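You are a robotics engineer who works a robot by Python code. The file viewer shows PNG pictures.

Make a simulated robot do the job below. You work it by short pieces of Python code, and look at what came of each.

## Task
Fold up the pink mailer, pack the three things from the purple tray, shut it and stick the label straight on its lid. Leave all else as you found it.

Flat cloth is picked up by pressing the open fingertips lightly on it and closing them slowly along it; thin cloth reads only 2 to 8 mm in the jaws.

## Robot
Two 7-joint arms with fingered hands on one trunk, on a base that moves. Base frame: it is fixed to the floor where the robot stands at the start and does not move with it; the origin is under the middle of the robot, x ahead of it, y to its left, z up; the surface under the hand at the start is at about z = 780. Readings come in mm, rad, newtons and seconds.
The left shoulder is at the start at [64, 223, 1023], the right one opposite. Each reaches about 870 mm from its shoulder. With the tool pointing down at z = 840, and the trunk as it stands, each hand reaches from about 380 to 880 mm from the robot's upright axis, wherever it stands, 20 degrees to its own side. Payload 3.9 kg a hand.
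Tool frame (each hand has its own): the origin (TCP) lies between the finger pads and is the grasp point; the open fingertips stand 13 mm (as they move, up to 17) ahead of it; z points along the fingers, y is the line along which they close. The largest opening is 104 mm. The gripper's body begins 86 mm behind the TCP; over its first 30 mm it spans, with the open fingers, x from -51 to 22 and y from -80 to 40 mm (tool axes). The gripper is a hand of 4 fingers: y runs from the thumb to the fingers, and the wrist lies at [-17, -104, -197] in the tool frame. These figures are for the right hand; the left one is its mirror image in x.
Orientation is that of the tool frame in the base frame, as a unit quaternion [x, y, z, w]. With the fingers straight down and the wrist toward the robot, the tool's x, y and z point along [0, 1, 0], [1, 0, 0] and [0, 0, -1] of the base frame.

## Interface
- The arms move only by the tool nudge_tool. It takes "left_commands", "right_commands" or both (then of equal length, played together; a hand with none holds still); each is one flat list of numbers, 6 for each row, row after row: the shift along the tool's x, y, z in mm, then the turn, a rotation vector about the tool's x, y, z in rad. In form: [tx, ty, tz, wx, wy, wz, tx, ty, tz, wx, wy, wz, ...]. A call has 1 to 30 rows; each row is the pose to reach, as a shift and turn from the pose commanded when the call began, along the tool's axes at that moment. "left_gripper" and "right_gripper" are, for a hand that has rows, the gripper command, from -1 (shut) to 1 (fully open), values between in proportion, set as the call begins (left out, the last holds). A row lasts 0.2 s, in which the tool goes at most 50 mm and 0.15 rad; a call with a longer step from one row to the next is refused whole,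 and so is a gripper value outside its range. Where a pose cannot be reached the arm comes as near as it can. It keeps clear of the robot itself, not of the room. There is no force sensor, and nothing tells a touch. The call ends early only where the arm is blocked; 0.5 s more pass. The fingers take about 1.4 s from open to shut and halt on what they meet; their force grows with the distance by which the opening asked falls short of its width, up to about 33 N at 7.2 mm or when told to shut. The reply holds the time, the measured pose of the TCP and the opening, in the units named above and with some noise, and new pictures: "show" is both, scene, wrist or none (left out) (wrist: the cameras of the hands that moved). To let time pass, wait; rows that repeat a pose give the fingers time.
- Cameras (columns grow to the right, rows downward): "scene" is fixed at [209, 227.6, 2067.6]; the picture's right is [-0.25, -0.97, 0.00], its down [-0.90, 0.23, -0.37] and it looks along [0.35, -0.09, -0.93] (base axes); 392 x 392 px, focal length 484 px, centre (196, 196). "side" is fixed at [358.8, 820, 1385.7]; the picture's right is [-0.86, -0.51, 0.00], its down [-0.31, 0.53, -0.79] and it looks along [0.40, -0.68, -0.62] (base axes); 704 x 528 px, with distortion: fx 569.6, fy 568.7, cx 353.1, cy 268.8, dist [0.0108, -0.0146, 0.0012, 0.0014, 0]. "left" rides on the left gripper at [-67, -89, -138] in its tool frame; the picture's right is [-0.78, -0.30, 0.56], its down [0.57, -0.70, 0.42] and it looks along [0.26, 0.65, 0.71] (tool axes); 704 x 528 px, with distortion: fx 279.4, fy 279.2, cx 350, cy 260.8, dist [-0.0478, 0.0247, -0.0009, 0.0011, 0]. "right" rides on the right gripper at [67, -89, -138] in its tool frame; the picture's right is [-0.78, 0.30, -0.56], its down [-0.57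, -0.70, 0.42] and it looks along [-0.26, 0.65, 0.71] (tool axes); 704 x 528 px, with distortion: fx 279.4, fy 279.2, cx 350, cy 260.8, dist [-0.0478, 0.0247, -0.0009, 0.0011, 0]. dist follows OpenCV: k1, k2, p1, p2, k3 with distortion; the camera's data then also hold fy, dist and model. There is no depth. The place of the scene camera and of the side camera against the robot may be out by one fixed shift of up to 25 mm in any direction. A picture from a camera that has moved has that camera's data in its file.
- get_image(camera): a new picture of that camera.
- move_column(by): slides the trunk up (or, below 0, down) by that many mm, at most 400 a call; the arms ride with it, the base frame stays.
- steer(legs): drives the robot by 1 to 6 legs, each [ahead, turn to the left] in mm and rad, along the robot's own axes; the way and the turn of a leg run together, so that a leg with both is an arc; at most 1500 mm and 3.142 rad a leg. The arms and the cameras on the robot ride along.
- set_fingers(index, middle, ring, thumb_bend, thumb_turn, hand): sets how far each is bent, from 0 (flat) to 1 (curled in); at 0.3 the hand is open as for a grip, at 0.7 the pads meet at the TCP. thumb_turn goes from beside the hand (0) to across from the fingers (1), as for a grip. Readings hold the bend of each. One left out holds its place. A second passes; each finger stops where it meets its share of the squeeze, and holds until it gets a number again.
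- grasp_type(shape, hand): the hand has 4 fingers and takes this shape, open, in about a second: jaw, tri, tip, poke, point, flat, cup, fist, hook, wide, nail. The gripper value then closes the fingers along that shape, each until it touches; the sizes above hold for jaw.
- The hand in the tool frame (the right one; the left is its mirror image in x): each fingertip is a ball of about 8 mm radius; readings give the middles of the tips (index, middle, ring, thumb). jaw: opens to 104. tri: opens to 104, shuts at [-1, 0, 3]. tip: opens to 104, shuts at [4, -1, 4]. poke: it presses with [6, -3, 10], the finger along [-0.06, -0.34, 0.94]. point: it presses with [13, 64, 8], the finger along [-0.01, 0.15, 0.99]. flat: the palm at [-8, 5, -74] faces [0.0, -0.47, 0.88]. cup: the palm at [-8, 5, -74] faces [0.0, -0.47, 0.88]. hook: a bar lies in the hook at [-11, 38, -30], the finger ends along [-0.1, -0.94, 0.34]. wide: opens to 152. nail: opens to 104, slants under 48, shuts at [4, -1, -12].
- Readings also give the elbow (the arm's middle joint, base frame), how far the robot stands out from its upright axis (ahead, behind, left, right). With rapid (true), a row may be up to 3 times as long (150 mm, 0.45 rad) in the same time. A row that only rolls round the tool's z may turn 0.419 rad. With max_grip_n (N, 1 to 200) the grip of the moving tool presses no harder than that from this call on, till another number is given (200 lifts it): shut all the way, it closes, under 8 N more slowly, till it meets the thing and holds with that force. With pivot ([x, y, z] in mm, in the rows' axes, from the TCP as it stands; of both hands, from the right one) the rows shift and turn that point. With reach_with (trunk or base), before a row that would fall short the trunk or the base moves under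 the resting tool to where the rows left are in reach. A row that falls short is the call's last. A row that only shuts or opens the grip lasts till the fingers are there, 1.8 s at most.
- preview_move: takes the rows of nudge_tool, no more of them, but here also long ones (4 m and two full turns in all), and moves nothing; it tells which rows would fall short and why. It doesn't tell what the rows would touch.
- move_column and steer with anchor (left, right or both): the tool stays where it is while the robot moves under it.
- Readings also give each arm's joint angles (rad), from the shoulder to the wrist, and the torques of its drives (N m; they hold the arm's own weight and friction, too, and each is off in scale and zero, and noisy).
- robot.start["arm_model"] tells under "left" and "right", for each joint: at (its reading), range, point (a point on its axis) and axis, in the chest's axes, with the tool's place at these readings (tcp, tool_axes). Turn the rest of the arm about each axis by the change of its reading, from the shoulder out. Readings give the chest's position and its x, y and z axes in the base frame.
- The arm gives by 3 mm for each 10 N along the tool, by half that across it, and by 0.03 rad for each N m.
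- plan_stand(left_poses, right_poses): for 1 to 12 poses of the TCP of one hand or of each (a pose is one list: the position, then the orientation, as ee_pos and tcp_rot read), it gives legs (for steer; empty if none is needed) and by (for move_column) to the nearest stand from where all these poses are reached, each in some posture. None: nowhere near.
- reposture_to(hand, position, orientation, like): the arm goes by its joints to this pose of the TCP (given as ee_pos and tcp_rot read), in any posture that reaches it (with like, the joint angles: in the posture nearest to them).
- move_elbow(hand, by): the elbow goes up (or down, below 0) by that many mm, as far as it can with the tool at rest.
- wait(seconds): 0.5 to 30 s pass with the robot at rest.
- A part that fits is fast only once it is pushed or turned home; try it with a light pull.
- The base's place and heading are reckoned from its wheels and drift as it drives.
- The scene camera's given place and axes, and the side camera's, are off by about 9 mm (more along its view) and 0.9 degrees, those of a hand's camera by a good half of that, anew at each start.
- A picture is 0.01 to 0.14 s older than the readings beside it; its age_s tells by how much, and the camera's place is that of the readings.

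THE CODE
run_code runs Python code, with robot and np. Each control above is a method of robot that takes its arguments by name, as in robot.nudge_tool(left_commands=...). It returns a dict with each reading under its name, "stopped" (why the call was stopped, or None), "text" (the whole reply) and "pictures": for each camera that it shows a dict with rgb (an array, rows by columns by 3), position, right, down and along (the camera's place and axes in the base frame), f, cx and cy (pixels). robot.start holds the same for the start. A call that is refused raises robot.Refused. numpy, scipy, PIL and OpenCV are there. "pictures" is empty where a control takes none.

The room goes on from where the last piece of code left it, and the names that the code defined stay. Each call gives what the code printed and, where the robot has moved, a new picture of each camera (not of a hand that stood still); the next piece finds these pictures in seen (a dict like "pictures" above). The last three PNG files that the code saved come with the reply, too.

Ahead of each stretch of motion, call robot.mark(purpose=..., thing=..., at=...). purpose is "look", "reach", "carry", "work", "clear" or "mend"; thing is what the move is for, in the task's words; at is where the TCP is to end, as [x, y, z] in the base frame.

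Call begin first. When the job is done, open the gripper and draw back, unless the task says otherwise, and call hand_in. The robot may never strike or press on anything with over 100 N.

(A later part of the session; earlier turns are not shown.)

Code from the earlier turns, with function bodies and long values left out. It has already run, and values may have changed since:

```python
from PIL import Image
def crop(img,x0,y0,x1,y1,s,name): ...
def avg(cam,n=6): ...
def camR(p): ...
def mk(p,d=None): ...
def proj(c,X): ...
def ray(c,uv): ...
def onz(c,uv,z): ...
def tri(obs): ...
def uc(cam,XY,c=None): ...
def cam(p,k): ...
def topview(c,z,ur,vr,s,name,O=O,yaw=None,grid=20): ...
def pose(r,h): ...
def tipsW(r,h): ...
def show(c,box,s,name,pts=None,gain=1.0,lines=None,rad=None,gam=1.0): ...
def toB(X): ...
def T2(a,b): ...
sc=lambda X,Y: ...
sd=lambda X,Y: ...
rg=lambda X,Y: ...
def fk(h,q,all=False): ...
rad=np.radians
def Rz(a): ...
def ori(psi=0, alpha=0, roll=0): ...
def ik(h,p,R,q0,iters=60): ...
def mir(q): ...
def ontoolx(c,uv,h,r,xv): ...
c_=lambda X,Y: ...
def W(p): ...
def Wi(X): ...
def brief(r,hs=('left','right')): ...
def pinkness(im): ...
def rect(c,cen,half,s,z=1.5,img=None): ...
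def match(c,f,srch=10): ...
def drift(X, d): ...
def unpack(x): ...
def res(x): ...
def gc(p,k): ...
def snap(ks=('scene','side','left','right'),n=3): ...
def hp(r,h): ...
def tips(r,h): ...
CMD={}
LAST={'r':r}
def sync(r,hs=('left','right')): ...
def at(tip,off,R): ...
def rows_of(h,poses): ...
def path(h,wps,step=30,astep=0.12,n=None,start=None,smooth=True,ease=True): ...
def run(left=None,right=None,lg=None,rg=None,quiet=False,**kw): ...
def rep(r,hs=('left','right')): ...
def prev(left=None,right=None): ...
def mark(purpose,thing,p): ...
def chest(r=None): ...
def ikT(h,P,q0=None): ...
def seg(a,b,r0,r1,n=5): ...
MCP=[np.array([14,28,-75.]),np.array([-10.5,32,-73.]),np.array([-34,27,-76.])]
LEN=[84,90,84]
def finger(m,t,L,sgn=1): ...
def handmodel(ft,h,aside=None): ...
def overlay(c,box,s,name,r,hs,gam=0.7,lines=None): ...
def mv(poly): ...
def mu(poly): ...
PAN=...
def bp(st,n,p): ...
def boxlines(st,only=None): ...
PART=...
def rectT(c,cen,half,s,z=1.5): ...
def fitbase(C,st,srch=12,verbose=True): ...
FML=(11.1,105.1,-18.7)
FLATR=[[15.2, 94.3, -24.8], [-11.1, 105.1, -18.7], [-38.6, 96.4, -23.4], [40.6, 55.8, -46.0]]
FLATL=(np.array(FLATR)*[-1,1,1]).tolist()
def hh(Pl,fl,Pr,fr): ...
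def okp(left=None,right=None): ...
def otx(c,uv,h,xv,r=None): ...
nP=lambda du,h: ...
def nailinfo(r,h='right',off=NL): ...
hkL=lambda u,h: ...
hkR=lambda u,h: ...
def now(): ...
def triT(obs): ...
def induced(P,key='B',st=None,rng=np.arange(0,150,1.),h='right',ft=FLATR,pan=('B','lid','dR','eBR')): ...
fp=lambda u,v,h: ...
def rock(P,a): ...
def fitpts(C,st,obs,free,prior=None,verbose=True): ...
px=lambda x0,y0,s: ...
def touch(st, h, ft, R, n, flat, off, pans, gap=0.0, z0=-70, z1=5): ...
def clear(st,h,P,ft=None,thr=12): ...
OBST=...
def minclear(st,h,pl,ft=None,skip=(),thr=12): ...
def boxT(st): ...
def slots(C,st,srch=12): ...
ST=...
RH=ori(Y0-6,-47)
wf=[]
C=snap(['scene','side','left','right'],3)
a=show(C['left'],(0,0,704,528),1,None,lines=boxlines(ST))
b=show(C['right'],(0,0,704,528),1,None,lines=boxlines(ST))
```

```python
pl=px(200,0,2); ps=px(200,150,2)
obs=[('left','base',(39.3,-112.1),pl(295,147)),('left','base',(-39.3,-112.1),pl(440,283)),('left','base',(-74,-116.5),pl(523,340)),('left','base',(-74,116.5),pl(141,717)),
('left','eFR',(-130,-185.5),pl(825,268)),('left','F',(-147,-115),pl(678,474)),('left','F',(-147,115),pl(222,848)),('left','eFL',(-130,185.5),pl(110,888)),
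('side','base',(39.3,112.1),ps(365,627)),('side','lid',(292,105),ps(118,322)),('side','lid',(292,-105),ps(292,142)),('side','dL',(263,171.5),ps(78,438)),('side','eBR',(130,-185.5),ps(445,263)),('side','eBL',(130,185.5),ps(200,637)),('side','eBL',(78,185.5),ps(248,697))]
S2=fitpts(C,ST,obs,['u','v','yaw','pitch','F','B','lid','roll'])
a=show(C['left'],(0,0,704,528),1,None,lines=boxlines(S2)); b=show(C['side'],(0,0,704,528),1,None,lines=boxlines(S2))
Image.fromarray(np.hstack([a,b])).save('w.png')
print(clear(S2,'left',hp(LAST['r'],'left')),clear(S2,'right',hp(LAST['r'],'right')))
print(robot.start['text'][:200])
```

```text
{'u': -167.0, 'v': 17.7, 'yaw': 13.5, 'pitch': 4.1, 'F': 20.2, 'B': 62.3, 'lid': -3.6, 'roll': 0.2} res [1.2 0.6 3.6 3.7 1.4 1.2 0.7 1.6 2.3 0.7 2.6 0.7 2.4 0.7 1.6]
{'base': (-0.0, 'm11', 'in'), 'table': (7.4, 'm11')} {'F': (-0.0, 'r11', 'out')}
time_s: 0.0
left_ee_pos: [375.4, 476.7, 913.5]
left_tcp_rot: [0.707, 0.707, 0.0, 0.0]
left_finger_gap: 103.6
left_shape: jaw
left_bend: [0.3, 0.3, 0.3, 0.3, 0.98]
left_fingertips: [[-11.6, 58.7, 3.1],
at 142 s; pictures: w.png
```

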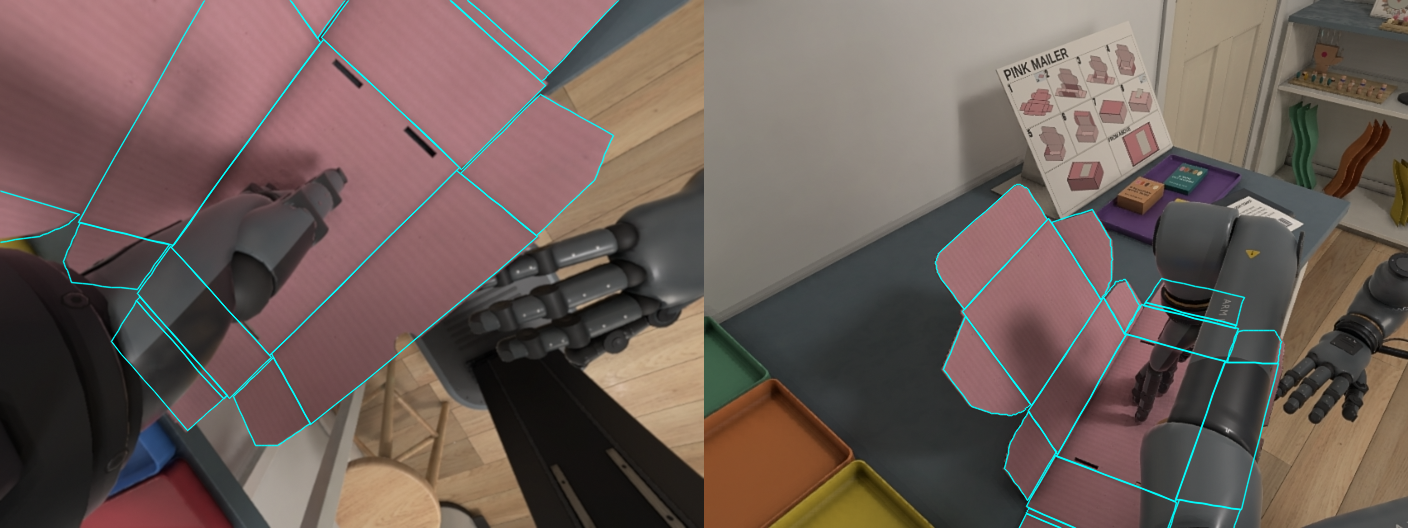

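```python
R0,t0=boxT(ST)['base']
for F_,P in zip((-10,0,20,45,62,80,100,120,133,140),wf):
    ft=(P[0]+np.array(FLATR)@P[1].T-t0)@R0
    print(F_,ft.round(0).tolist(),(R0.T@P[1]).round(2).tolist())
for j in robot.start['arm_model']['left']['joints'] if 'joints' in robot.start['arm_model']['left'] else []: print(np.degrees(j['range']))
print(robot.start['arm_model']['left'].keys())
print(MCP,LEN); print(OBST)
```

```text
-10 [[-183.0, -66.0, -21.0], [-155.0, -62.0, -18.0], [-131.0, -80.0, -20.0], [-221.0, -99.0, -31.0]] [[-0.95, 0.23, 0.21], [0.31, 0.71, 0.64], [0.0, 0.67, -0.74]]
0 [[-186.0, -66.0, -10.0], [-157.0, -62.0, -7.0], [-134.0, -80.0, -10.0], [-223.0, -99.0, -20.0]] [[-0.95, 0.23, 0.21], [0.31, 0.71, 0.64], [0.0, 0.67, -0.74]]
20 [[-186.0, -66.0, 11.0], [-157.0, -62.0, 14.0], [-134.0, -80.0, 12.0], [-223.0, -99.0, 1.0]] [[-0.95, 0.23, 0.21], [0.31, 0.71, 0.64], [0.0, 0.67, -0.74]]
45 [[-175.0, -66.0, 35.0], [-146.0, -62.0, 38.0], [-123.0, -80.0, 36.0], [-213.0, -99.0, 27.0]] [[-0.95, 0.24, 0.2], [0.31, 0.73, 0.61], [0.0, 0.64, -0.77]]
62 [[-163.0, -66.0, 48.0], [-134.0, -62.0, 50.0], [-111.0, -80.0, 49.0], [-200.0, -99.0, 43.0]] [[-0.95, 0.25, 0.18], [0.31, 0.77, 0.56], [0.0, 0.59, -0.81]]
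80 [[-146.0, -66.0, 58.0], [-117.0, -62.0, 58.0], [-94.0, -80.0, 57.0], [-183.0, -100.0, 57.0]] [[-0.95, 0.27, 0.15], [0.31, 0.82, 0.48], [0.0, 0.5, -0.87]]
100 [[-125.0, -66.0, 61.0], [-96.0, -62.0, 60.0], [-73.0, -80.0, 61.0], [-163.0, -100.0, 65.0]] [[-0.95, 0.28, 0.13], [0.31, 0.87, 0.39], [0.0, 0.41, -0.91]]
120 [[-104.0, -66.0, 57.0], [-75.0, -62.0, 55.0], [-52.0, -80.0, 57.0], [-142.0, -99.0, 64.0]] [[-0.95, 0.29, 0.11], [0.31, 0.89, 0.33], [0.0, 0.34, -0.94]]
133 [[-92.0, -66.0, 51.0], [-63.0, -62.0, 49.0], [-40.0, -80.0, 50.0], [-129.0, -99.0, 59.0]] [[-0.95, 0.29, 0.1], [0.31, 0.9, 0.29], [0.0, 0.31, -0.95]]
140 [[-86.0, -66.0, 47.0], [-57.0, -62.0, 44.0], [-34.0, -80.0, 46.0], [-124.0, -99.0, 55.0]] [[-0.95, 0.29, 0.1], [0.31, 0.9, 0.29], [0.0, 0.31, -0.95]]
dict_keys(['at', 'range', 'point', 'axis', 'slides', 'tcp', 'tool_axes'])
[array([ 14.,  28., -75.]), array([-10.5,  32. , -73. ]), array([-34.,  27., -76.])] [84, 90, 84]
[('table', array([-204., -700.,  -70.]), array([450. , 290. ,  -1.5])), ('printer', array([-160., -480.,    0.]), array([ -15., -337.,   75.])), ('label', array([-190., -430.,   70.]), array([ -55., -348.,   76.])), ('ptray', array([  -8., -640.,    0.]), array([ 185., -292.,   13.])), ('brown', array([  90., -465.,    0.]), array([ 165., -365.,   33.])), ('trays', array([-640.,  283.,  -70.]), array([450., 640.,  24.])), ('sheet', array([ 200., -700.,    0.]), array([ 450., -255.,  300.]))]
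at 142 s; pictures: none, as the robot has not moved
```

```python
def xf(P,s0,s1):
    R0,t0=boxT(s0)['base']; R1,t1=boxT(s1)['base']; D=R1@R0.T
    return (t1+D@(P[0]-t0),D@P[1])
S3=dict(S2,pitch=0,roll=0,F=10,u=S2['u']-1)
print(np.degrees(robot.start['arm_model']['left']['range']).round())
wf0=list(wf); SW=dict(ST)
def shiftP(P,st,d): return (P[0]+Rz(st['yaw'])@np.array(d,float),P[1])
wf=[shiftP(xf(P,SW,S3),S3,(0,35,0)) for P in wf0]
RHl=ori(S3['yaw']-5,-49)
tipH=bp(S3,'base',(-44,-42,0)); print(tipH)
up=at(np.r_[-165,18,30],FML,RH); hov=at(tipH+[0,0,34],FML,RHl); dn=at(tipH+[0,0,6],FML,RHl)
pl_=path('left',[up,hov,dn],step=18); pr_=path('right',[wf[2],wf[1]],n=6)
print(len(pl_),okp(left=pl_,right=pr_))
for P in (hov,dn): print(np.degrees(ikT('left',P,np.array(LAST['r']['left_joint angles']))[0]).round())
print(minclear(S3,'left',pl_,FLATL), minclear(S3,'right',pr_[-1:],FLATR))
for F_,P in zip((-10,0,20,45,62,80,100),wf):
    print(F_,clear(dict(S3,F=F_),'left',at(tipH+[0,0,9.5],FML,RHl),FLATL,8),clear(dict(S3,F=F_),'right',P,FLATR,8),hh(dn,FLATL,P,FLATR))
```

```text
[[ -66.  170.]
 [ -23.  147.]
 [-147.  147.]
 [   2.  144.]
 [-164.  164.]
 [-115.  115.]
 [-172.  172.]]
[-200.9  -33.4    0. ]
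9 True
[ 71.  56. -75. 128.  93. -83.  93.]
[ 67.  55. -77. 127.  88. -82.  92.]
{'base': (-3.5, 'm11', 8), 'table': (-0.5, 'm11', 8)} {'F': (10.3, 'r11', 0)}
-10 {'base': (-0.0, 'm11', 'in'), 'table': (3.0, 'm11')} {'F': (0.0, 'r7', 'out'), 'eFR': (7.2, 'r2', 'out')} (75, 'm11', 'r11')
0 {'base': (-0.0, 'm11', 'in'), 'table': (3.0, 'm11')} {'F': (0.0, 'r11', 'out')} (75, 'm11', 'r11')
20 {'base': (-0.0, 'm11', 'in'), 'table': (3.0, 'm11')} {'F': (0.0, 'r11', 'out')} (72, 'i11', 'r11')
45 {'base': (-0.0, 'm11', 'in'), 'table': (3.0, 'm11')} {'F': (0.0, 'r11', 'out')} (59, 'm7', 'r11')
62 {'base': (-0.0, 'm11', 'in'), 'table': (3.0, 'm11')} {'F': (0.0, 'r11', 'out')} (46, 'm5', 'r11')
80 {'base': (-0.0, 'm11', 'in'), 'table': (3.0, 'm11')} {'F': (0.0, 'r11', 'out')} (28, 'm4', 'r11')
100 {'base': (-0.0, 'm11', 'in'), 'F': (-7.1, 't10', 'in'), 'table': (3.0, 'm11')} {'F': (0.0, 'r11', 'out')} (7, 'm4', 'r11')
at 142 s; pictures: scene, side
```

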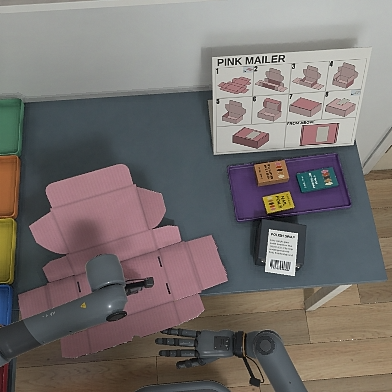

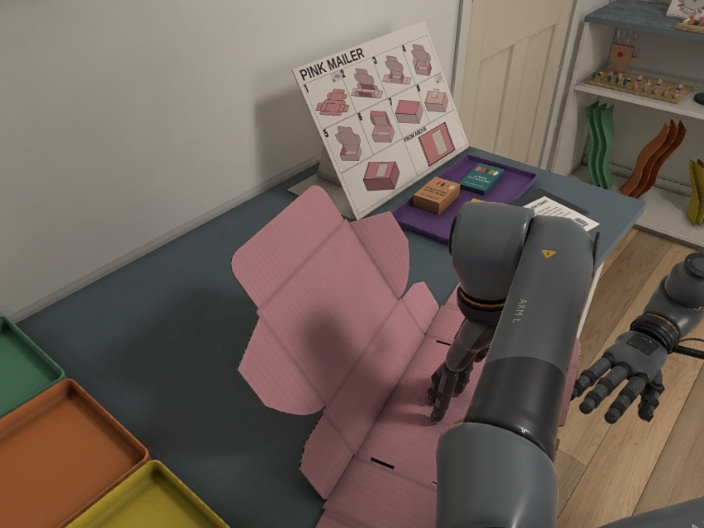

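```python
pr_=path('right',[wf[1]],n=5); pl2=[CMD['left']]*2+pl_
if okp(left=pl2,right=pr_):
    mark('mend','pink mailer: hold the base at the front crease',dn[0])
    r=run(left=pl2,right=pr_)
C=snap(['scene','side','left'],2)
S4=fitbase(C,S3)
a=show(C['left'],(0,0,704,528),1,None,lines=boxlines(S4)); b=show(C['side'],(0,0,704,528),1,None,lines=boxlines(S4))
Image.fromarray(np.hstack([a,b])).save('w.png')
```

```text
left tcp [-280.6  -53.1   77.2] err [0.8 3.6 4.1] aerr [ 0.4 -0.7  0.4] gap 0.0 q [ 50.  49. -61. 127.  79. -96.  92.] elb [-341.  297.  271.]
    tips [[-202.2, -56.7, 21.1], [-200.0, -29.1, 10.5], [-203.4, -1.1, 21.3], [-203.1, -81.4, 66.5]] bend [0.01, 0.0, 0.0, 0.33, 0.0]
right tcp [-329.7 -111.8  -90.8] err [ 0.8 -1.6  0.6] aerr [ 0.1 -0.2  0.4] gap 96.0 q [-19.  25. -21. 110.  97. -63. -93.] elb [-642. -429.  116.]
    tips [[-343.7, -56.2, -7.8], [-314.3, -46.6, -6.1], [-287.4, -59.5, -7.7], [-369.8, -98.5, -17.8]] bend [0.0, 0.0, 0.0, 0.71, 0.0]
base [-174.7   20.    13.4] [('scene', [-0.2, 0.2]), ('scene', [-0.3, 0.1]), ('side', [0.2, 0.8]), ('side', [0.1, 0.2]), ('left', [0.4, -0.7]), ('left', [-0.2, -0.6])]
at 145 s; pictures: scene, right, left, side, w.png
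```

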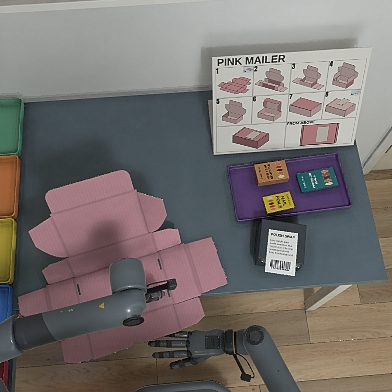

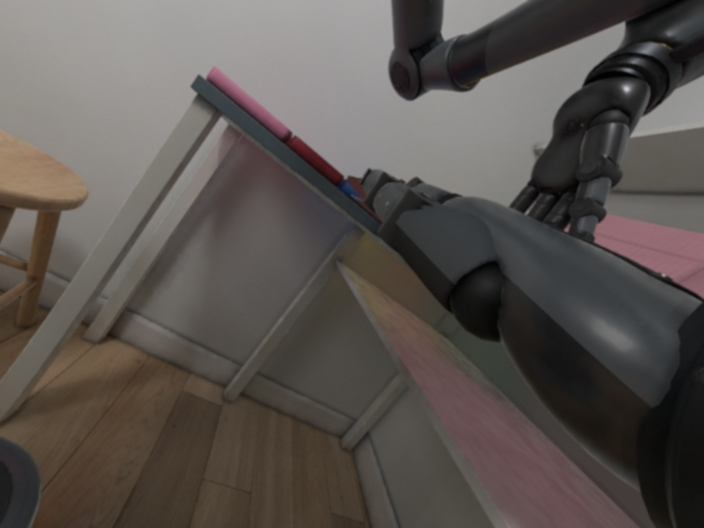

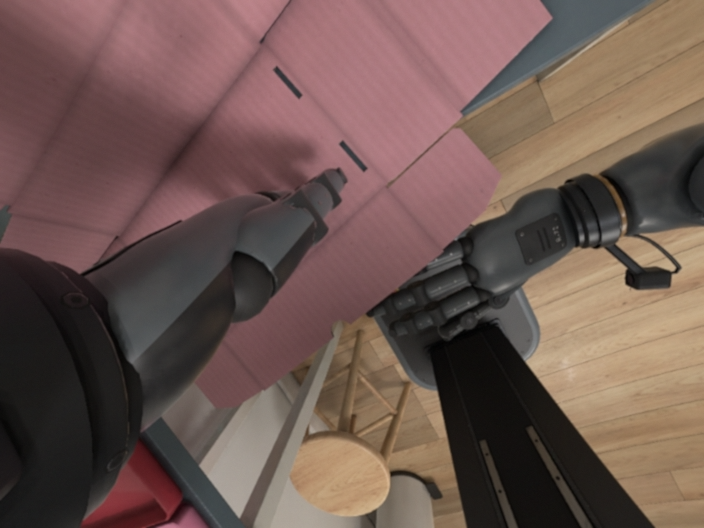

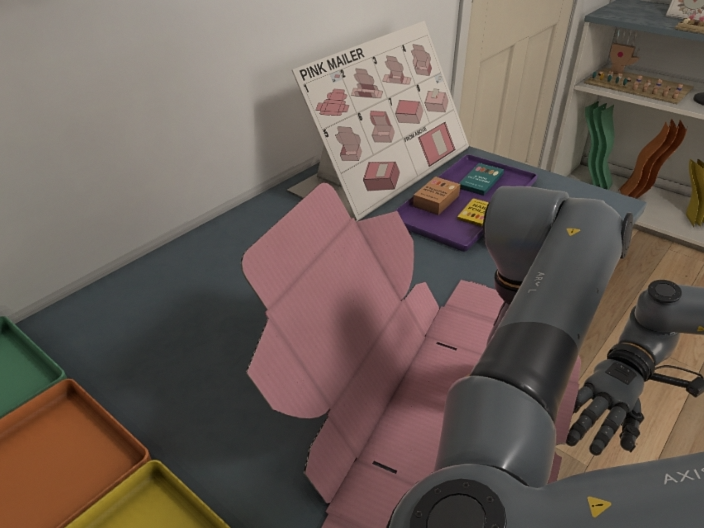

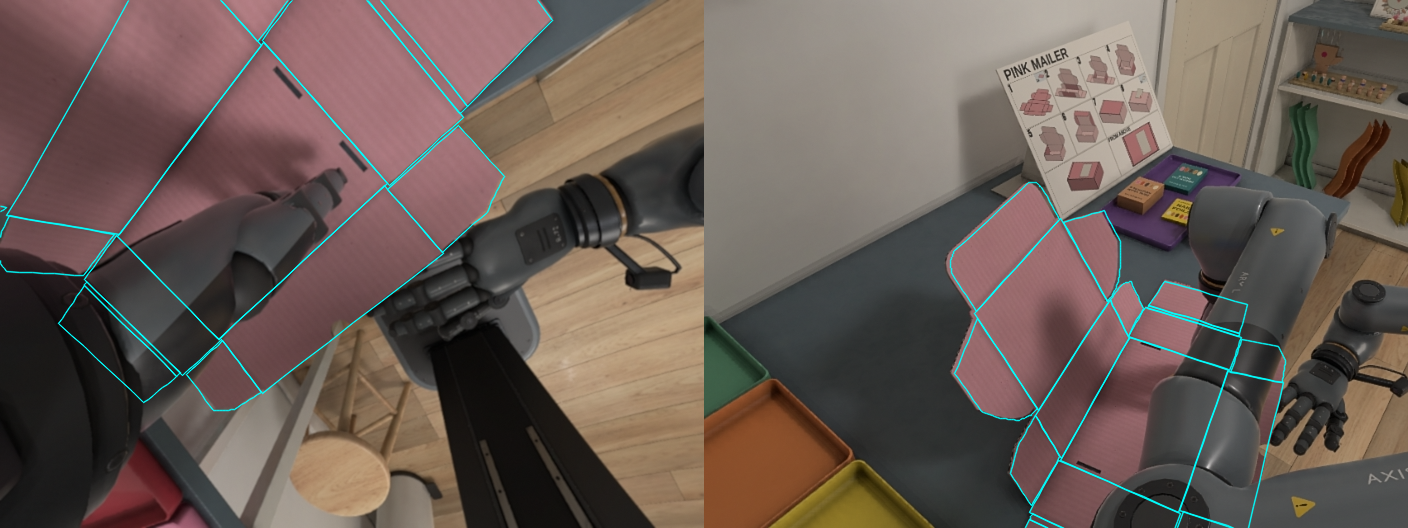

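```python
wf=[shiftP(xf(P,SW,S4),S4,(0,37,0)) for P in wf0]
pr_=path('right',wf[2:6],step=10)
print(len(pr_))
if okp(right=pr_):
    mark('work','pink mailer: front wall up',wf[5][0])
    r=run(right=pr_)
    rep(r,('left',))
C=snap(['scene','side','left'],2)
S5=fitbase(C,dict(S4,F=80))
a=show(C['left'],(0,0,704,528),1,None,lines=boxlines(S5)); b=show(C['side'],(0,0,704,528),1,None,lines=boxlines(S5))
Image.fromarray(np.hstack([a,b])).save('w.png')
```

```text
12
right tcp [-301.1 -111.8  -10.2] err [-0.9  0.1  0.8] aerr [ 0.  -0.   0.4] gap 96.0 q [-15.  31. -23. 129.  78. -62. -62.] elb [-616. -452.  121.]
    tips [[-313.4, -40.0, 59.5], [-284.0, -30.4, 58.7], [-256.6, -42.8, 56.5], [-339.8, -83.2, 59.1]] bend [0.0, 0.0, 0.0, 0.71, 0.0]
left tcp [-278.6  -53.6   76.4] err [2.8 3.1 3.3] aerr [ 0.6 -1.3  0.4] gap 0.0 q [ 50.  49. -61. 127.  79. -96.  92.] elb [-341.  302.  268.]
    tips [[-199.6, -57.1, 21.1], [-194.7, -29.1, 12.6], [-200.8, -1.6, 21.5], [-200.9, -82.0, 66.4]] bend [0.0, 0.0, 0.0, 0.33, 0.0]
base [-178.7    9.    22.9] [('scene', [0.1, -0.2]), ('side', [-0.1, 0.2])]
at 148 s; pictures: scene, right, side, w.png
```

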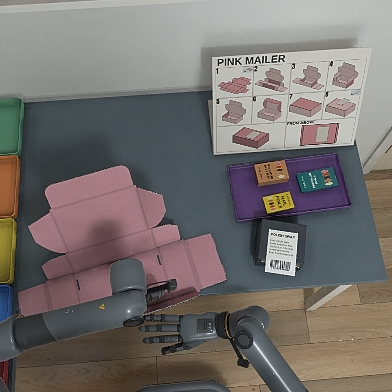

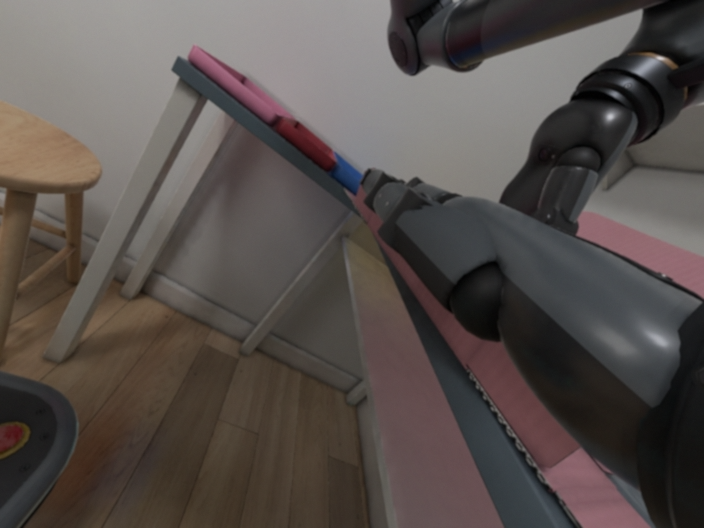

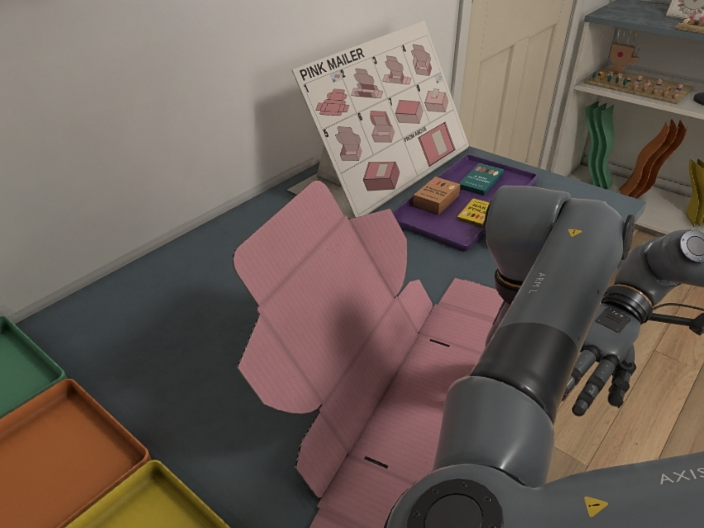

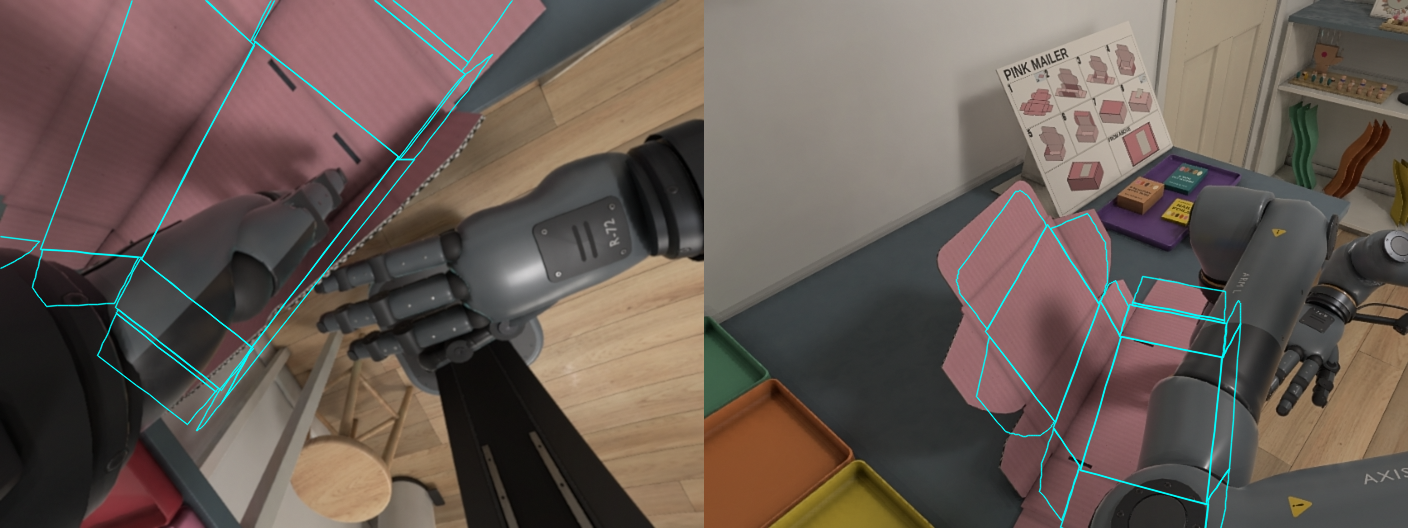

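```python
show(C['left'],(100,0,604,480),2,'l.png',gain=1.4)
show(C['side'],(200,150,704,528),2,'s.png',gain=1.2)
print(r['right_joint torques'],r['left_joint torques'],r['left_fingertips'],r['right_fingertips'])
```

```text
[5.89, 0.55, 7.08, 6.65, 0.72, 1.12, 0.01] [10.71, 3.61, 6.99, 4.61, 0.63, 0.04, -0.01] [[-16.1, 93.0, -20.1], [10.8, 105.6, -21.0], [39.0, 98.0, -25.6], [-40.1, 55.9, -46.9]] [[17.5, 96.1, -25.0], [-11.1, 105.9, -18.4], [-39.4, 95.8, -21.7], [40.6, 56.9, -47.2]]
at 148 s; pictures: l.png, s.png
```

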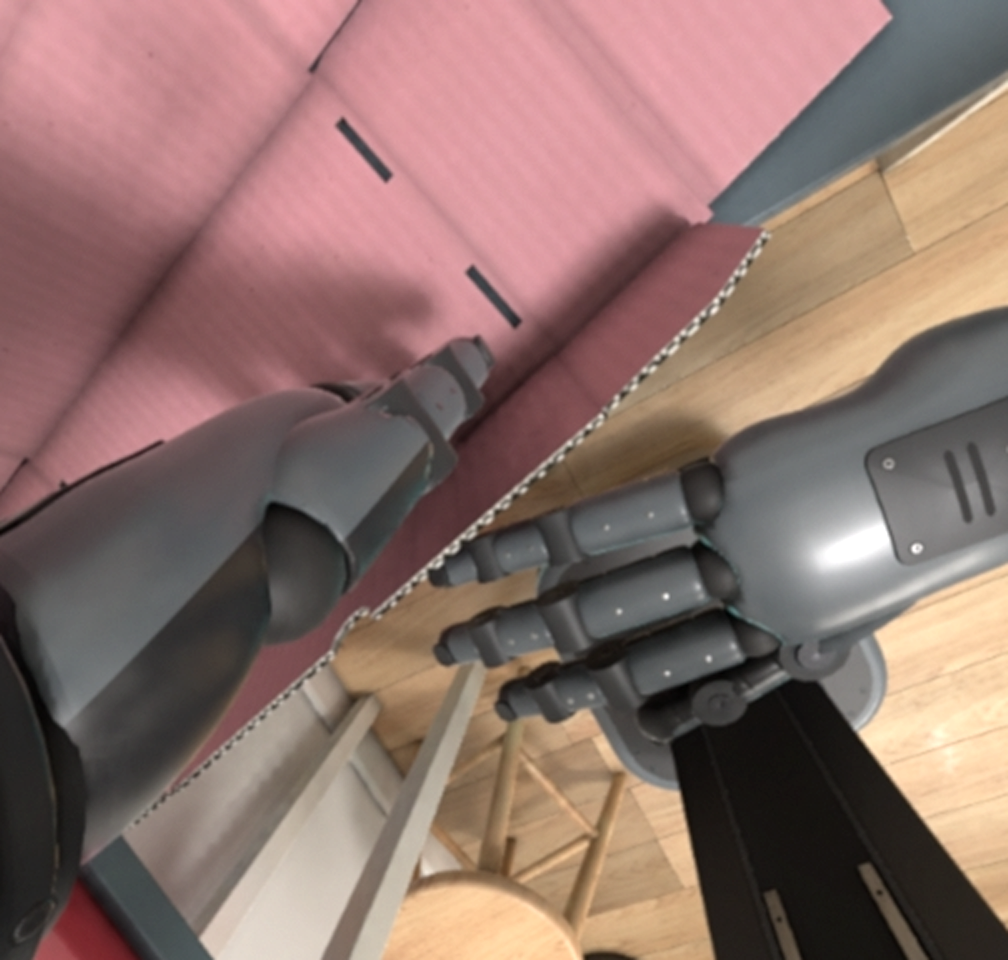

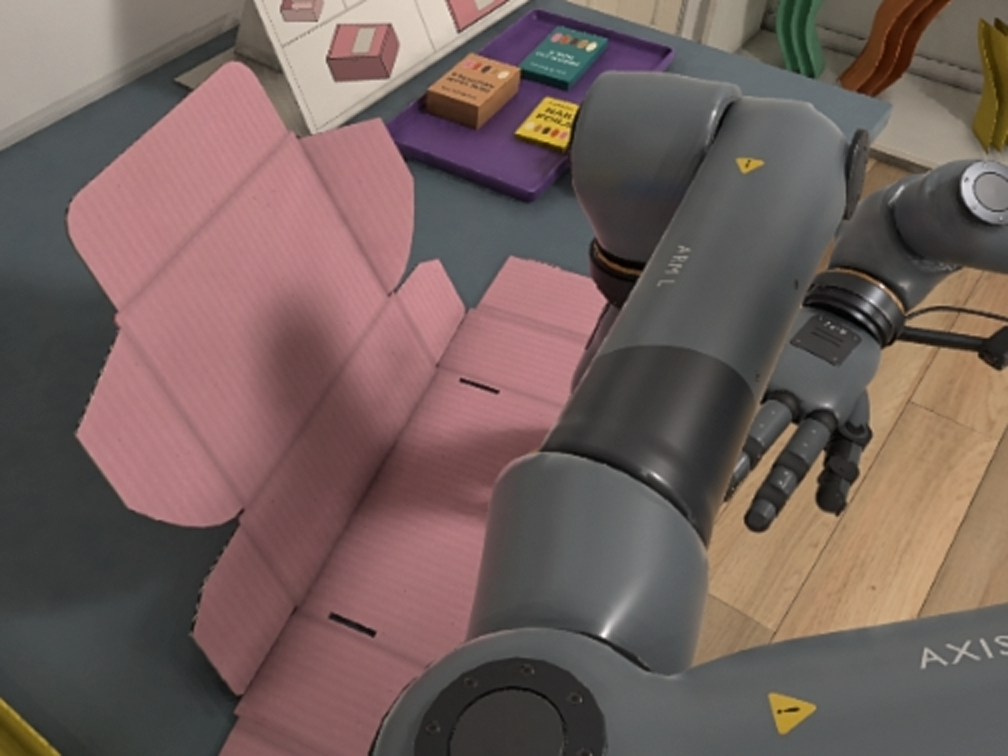

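```python
pl=px(100,0,2); ps=px(200,150,2)
obs=[('left','base',(39.3,-112.1),pl(364,150)),('left','base',(-39.3,-112.1),pl(494,296)),
('left','eFR',(-130,-185.5),pl(766,233)),('left','eFR',(-78,-185.5),pl(700,223)),('left','F',(-147,115),pl(172,792)),
('side','base',(39.3,112.1),ps(353,625)),('side','base',(39.3,-112.1),ps(479,386)),('side','lid',(292,105),ps(118,318)),('side','lid',(292,-105),ps(291,134)),('side','dL',(263,171.5),ps(78,434)),('side','eBR',(130,-185.5),ps(439,260)),('side','eBL',(130,185.5),ps(194,634)),('side','eBL',(78,185.5),ps(238,695))]
S5=fitpts(C,dict(S4,F=65),obs,['u','v','yaw','pitch','F','B','lid'])
a=show(C['left'],(0,0,704,528),1,None,lines=boxlines(S5)); b=show(C['side'],(0,0,704,528),1,None,lines=boxlines(S5))
Image.fromarray(np.hstack([a,b])).save('w.png')
print(clear(S5,'left',hp(LAST['r'],'left')),clear(S5,'right',hp(LAST['r'],'right')))
```

```text
{'u': -161.5, 'v': 22.7, 'yaw': 13.2, 'pitch': 1.3, 'F': 66.5, 'B': 64.6, 'lid': -6.6} res [0.9 0.1 4.4 0.8 0.4 2.3 1.4 0.3 0.3 1.8 1.2 1.2 3.1]
{'base': (0.4, 'm11', 'in'), 'table': (6.1, 'm11')} {'F': (1.5, 'r11', 'out')}
at 148 s; pictures: w.png
```

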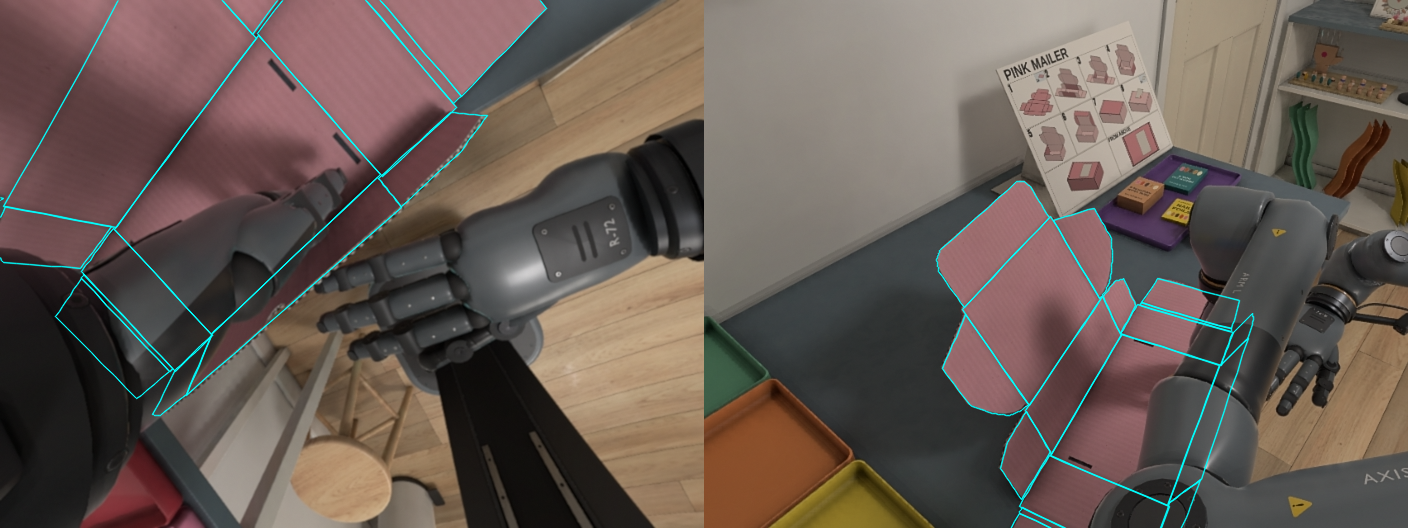

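```python
S6=dict(S5,pitch=0,F=35)
wf=[shiftP(xf(P,SW,S6),S6,(0,55,0)) for P in wf0]
RHl=ori(S6['yaw']-5,-54)
tipH=bp(S6,'base',(24,-24,0)); print(tipH)
up=at(np.r_[-193,-29,22],FML,CMD['left'][1]); hov=at(tipH+[-6,0,24],FML,RHl); dn=at(tipH+[0,0,2.5],FML,RHl)
pl_=[CMD['left']]*3+path('left',[up,hov,dn],step=18)
mid=(0.65*wf[3][0]+0.35*wf[2][0],wf[3][1]); Pb=(0.3*wf[3][0]+0.7*wf[2][0],wf[2][1])
pr_=path('right',[shiftP(wf[4],S6,(0,-12,0)),shiftP(wf[3],S6,(0,-5,0)),Pb],n=6)
print(len(pl_),okp(left=pl_,right=pr_))
print(np.degrees(ikT('left',dn,np.array(LAST['r']['left_joint angles']))[0]).round())
print(minclear(S6,'left',pl_,FLATL))
for F_,P in list(zip((-10,0,20,45,62,80,100,120,133,140),wf))[5:]:
    print(F_,clear(dict(S6,F=F_),'left',at(tipH+[0,0,9.5],FML,RHl),FLATL,8),clear(dict(S6,F=F_),'right',P,FLATR,8),hh(dn,FLATL,P,FLATR))
```

```text
[-132.7    4.8    0. ]
11 True
[ 70.  54. -76. 110.  98. -84.  75.]
{'base': (-7.0, 'm11', 10), 'table': (-4.0, 'm11', 10)}
80 {'base': (-0.0, 'm11', 'in'), 'table': (3.0, 'm11')} {'F': (0.0, 'r11', 'out')} (100, 't8', 'r9')
100 {'base': (-0.0, 'm11', 'in'), 'table': (3.0, 'm11')} {'F': (0.0, 'r11', 'out')} (80, 'm3', 'r11')
120 {'base': (-0.0, 'm11', 'in'), 'table': (3.0, 'm11')} {'F': (0.0, 'r11', 'out')} (59, 'm4', 'r11')
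133 {'base': (-0.0, 'm11', 'in'), 'table': (3.0, 'm11')} {'F': (0.0, 'r11', 'out')} (47, 'm5', 'r11')
140 {'base': (-0.0, 'm11', 'in'), 'table': (3.0, 'm11')} {'F': (0.0, 'r11', 'out')} (41, 'm5', 'r11')
at 148 s; pictures: scene, side
```

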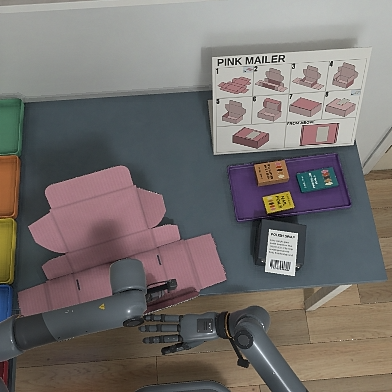

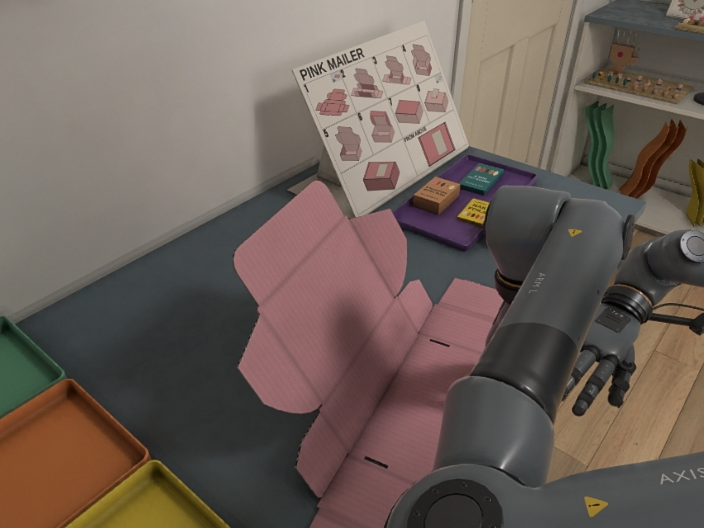

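```python
tipH=bp(S6,'base',(5,-24,0))
hov=at(tipH+[-6,0,24],FML,RHl); dn=at(tipH+[0,0,2.0],FML,RHl)
pl_=[CMD['left']]*4+path('left',[up,hov,dn],step=18)
if okp(left=pl_,right=pr_):
    mark('work','pink mailer: hold the base clear of the front wall',dn[0])
    r=run(left=pl_,right=pr_)
C=snap(['scene','side','left'],2)
S7=fitbase(C,S6,8)
a=show(C['left'],(0,0,704,528),1,None,lines=boxlines(S7)); b=show(C['side'],(0,0,704,528),1,None,lines=boxlines(S7))
Image.fromarray(np.hstack([a,b])).save('w.png'); print(r['left_fingertips'])
```

```text
left tcp [-225.1  -19.7   83.3] err [0.7 1.8 7.3] aerr [ 0.4 -1.6  0.4] gap 0.0 q [ 52.  50. -57. 115.  86. -98.  79.] elb [-340.  301.  283.]
    tips [[-148.7, -25.1, 22.6], [-152.1, 2.1, 10.4], [-151.7, 31.0, 21.4], [-148.6, -48.7, 67.6]] bend [0.0, 0.02, 0.0, 0.33, 0.0]
right tcp [-325.7  -87.6  -63.3] err [ 0.4 -2.7 -0.8] aerr [ 0.  -0.2  0.3] gap 96.0 q [-19.  25. -24. 116.  93. -60. -86.] elb [-640. -424.  112.]
    tips [[-339.1, -31.8, 19.6], [-309.6, -22.4, 21.3], [-282.4, -35.4, 20.3], [-365.5, -73.8, 9.7]] bend [0.0, 0.0, 0.0, 0.71, 0.0]
base [-156.1   24.2   12.9] [('scene', [0.7, -0.4]), ('side', [0.1, 0.6]), ('left', [-0.4, -0.0]), ('left', [-0.3, -0.1])]
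[[-16.9, 93.7, -22.1], [10.5, 103.8, -15.2], [39.0, 98.0, -25.6], [-40.1, 55.9, -46.9]]
at 151 s; pictures: scene, right, left, side, w.png
```

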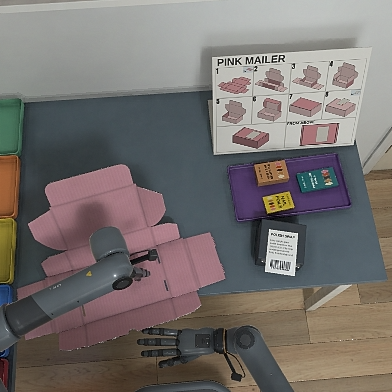

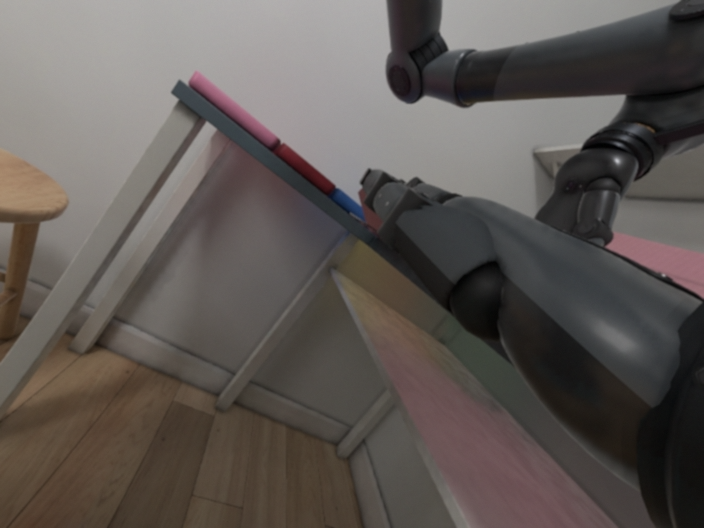

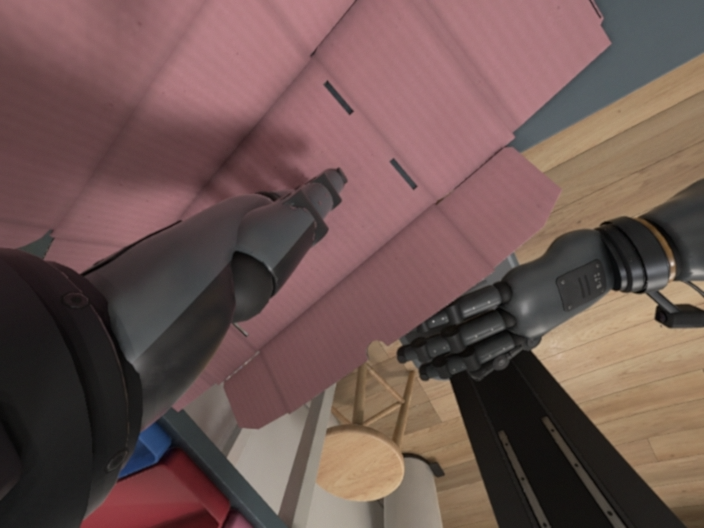

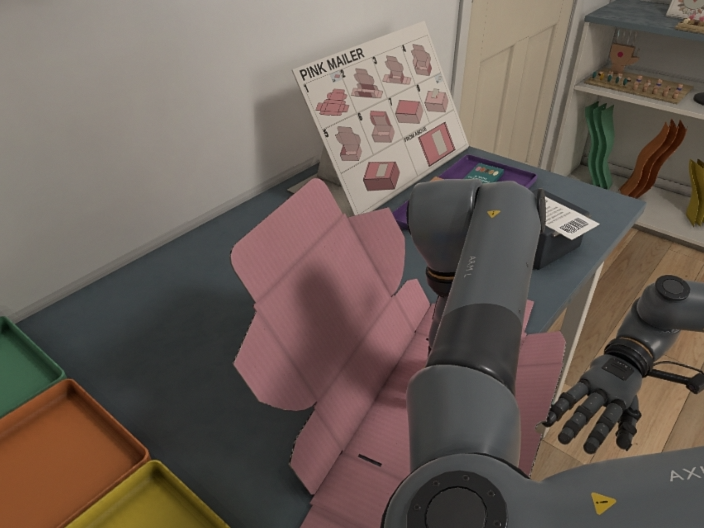

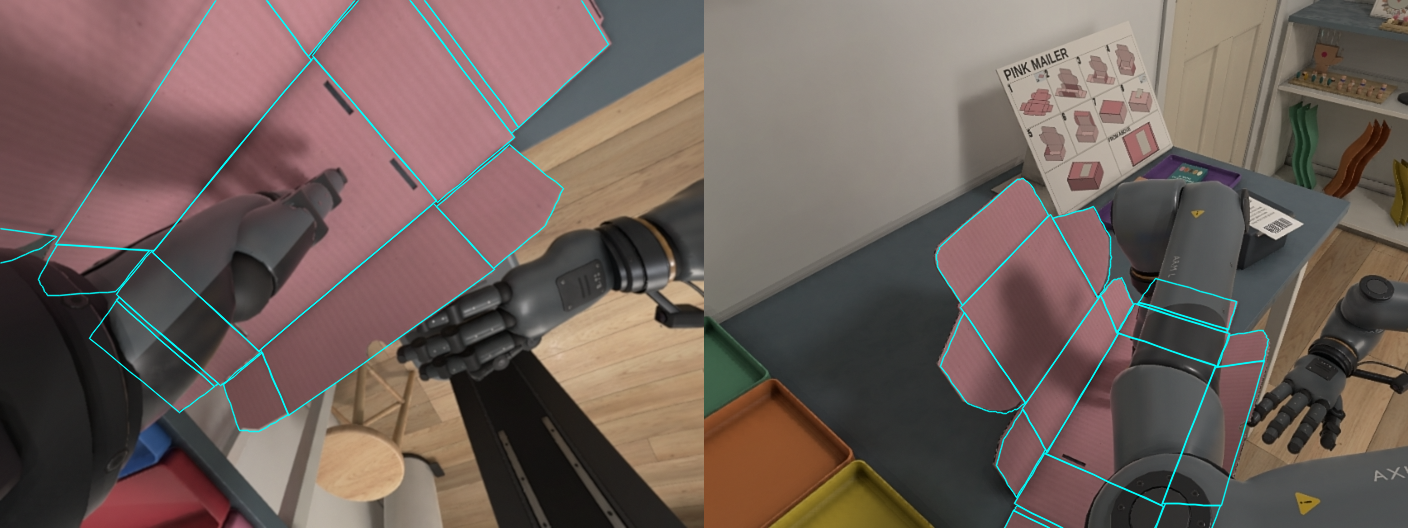

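```python
S7=dict(S7,F=36.5)
wf=[shiftP(xf(P,SW,S7),S7,(0,62,0)) for P in wf0]
def lowered(i,d): 
    F_=rad((-10,0,20,45,62,80,100,120,133,140)[i]); return shiftP(wf[i],S7,(d*np.cos(F_),0,-d*np.sin(F_)))
pr_=path('right',[lowered(3,-3),lowered(4,0),lowered(5,2),lowered(6,4)],step=10)
print(len(pr_))
if okp(right=pr_):
    mark('work','pink mailer: crease the front wall past upright',wf[6][0])
    r=run(right=pr_)
    rep(r,('left',))
C=snap(['scene','side','left'],2)
S8=fitbase(C,dict(S7,F=100),8)
a=show(C['left'],(0,0,704,528),1,None,lines=boxlines(S8)); b=show(C['side'],(0,0,704,528),1,None,lines=boxlines(S8))
Image.fromarray(np.hstack([a,b])).save('w.png'); print(r['left_fingertips'],r['right_fingertips'])
```

```text
11
right tcp [-268.6  -84.9   -2.3] err [ 0.6 -0.3  1.5] aerr [-0.  -0.6  0.7] gap 96.0 q [ -6.  28. -30. 127.  67. -63. -51.] elb [-571. -441.  113.]
    tips [[-280.7, -6.2, 59.5], [-251.3, 3.2, 57.7], [-224.3, -10.9, 63.3], [-307.3, -49.1, 63.6]] bend [0.0, 0.0, 0.0, 0.71, 0.0]
left tcp [-223.6  -16.9   81.6] err [2.1 4.6 5.6] aerr [ 0.3 -2.   0.2] gap 96.1 q [ 52.  50. -57. 115.  85. -98.  79.] elb [-336.  300.  280.]
    tips [[-143.7, -22.2, 23.0], [-137.8, 6.9, 11.3], [-149.7, 33.5, 20.2], [-147.1, -46.1, 66.4]] bend [0.01, 0.0, 0.0, 0.33, 0.0]
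few slots []
[[-17.0, 94.3, -25.6], [10.9, 109.8, -26.3], [39.0, 98.0, -25.6], [-40.1, 55.9, -46.9]] [[17.5, 96.1, -25.0], [-11.1, 105.9, -18.4], [-39.2, 97.1, -28.1], [40.6, 56.9, -47.2]]
at 153 s; pictures: scene, right, left, side, w.png
```

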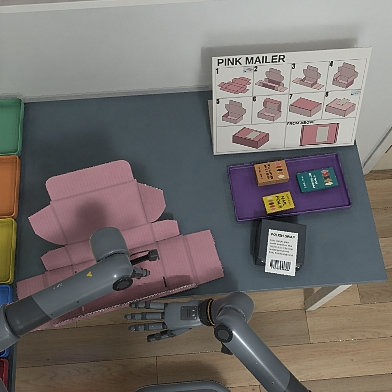

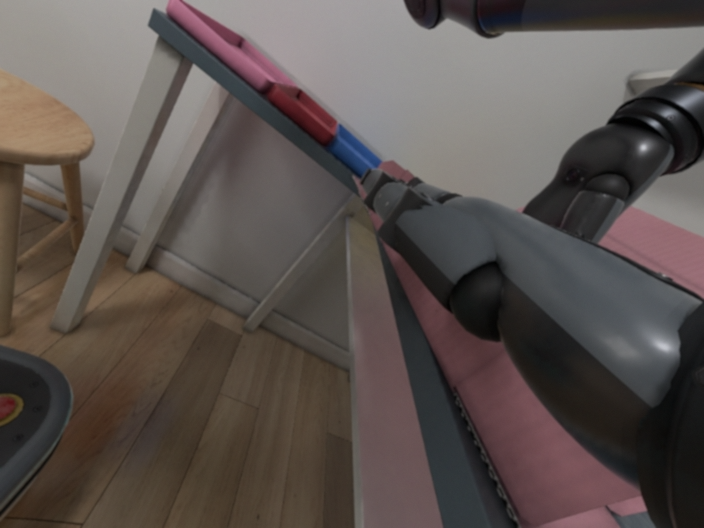

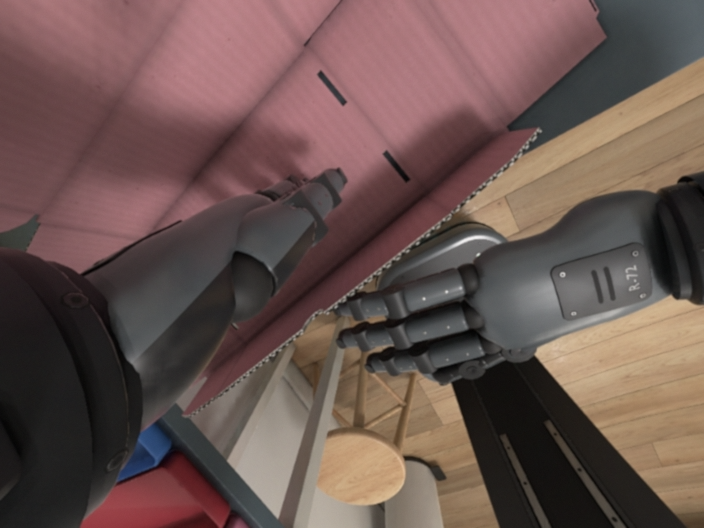

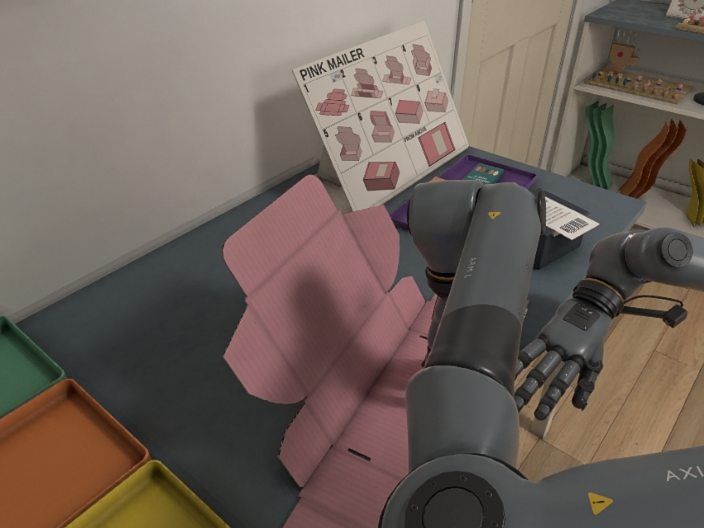

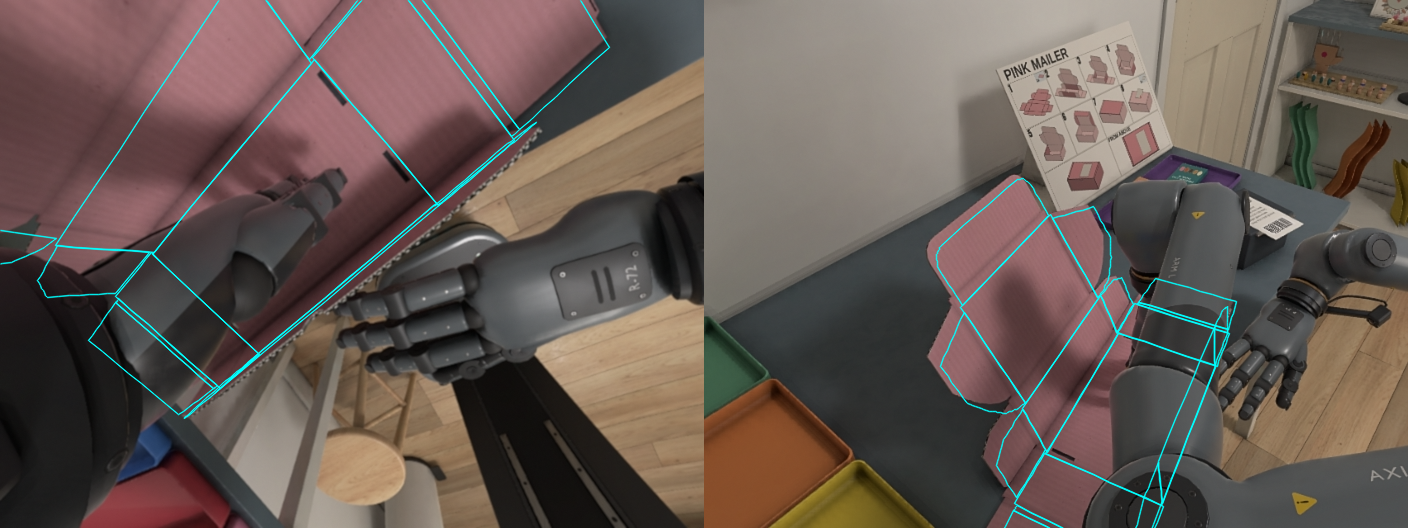

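```python
S8=fitbase(C,dict(S7,F=85,u=S7['u']+15,v=S7['v']+4),10)
S8=fitpts(C,S8,[('left','eFR',(-130,-185.5),np.array([540.,130.])),('left','eFR',(-78,-185.5),np.array([508.,131.]))],['F'])
show(C['left'],(100,0,604,480),2,'l.png',gain=1.4,lines=boxlines(S8))
print(clear(S8,'left',hp(LAST['r'],'left')),clear(S8,'right',hp(LAST['r'],'right')))
print(r['right_joint torques'],r['left_joint torques'])
```

```text
base [-143.6   25.9   11.7] [('side', [-0.0, -0.1]), ('left', [-0.4, -0.2]), ('left', [0.5, 0.3])]
{'F': 86.2} res [1.5 8.4]
{'base': (1.8, 'm11', 'in'), 'table': (4.8, 'm11')} {'F': (-1.3, 'r11', 'out')}
[8.03, -0.12, 6.36, 5.77, 0.01, 1.04, 0.13] [11.16, 5.69, 5.33, 3.89, 0.62, -0.05, 0.03]
at 153 s; pictures: l.png
```

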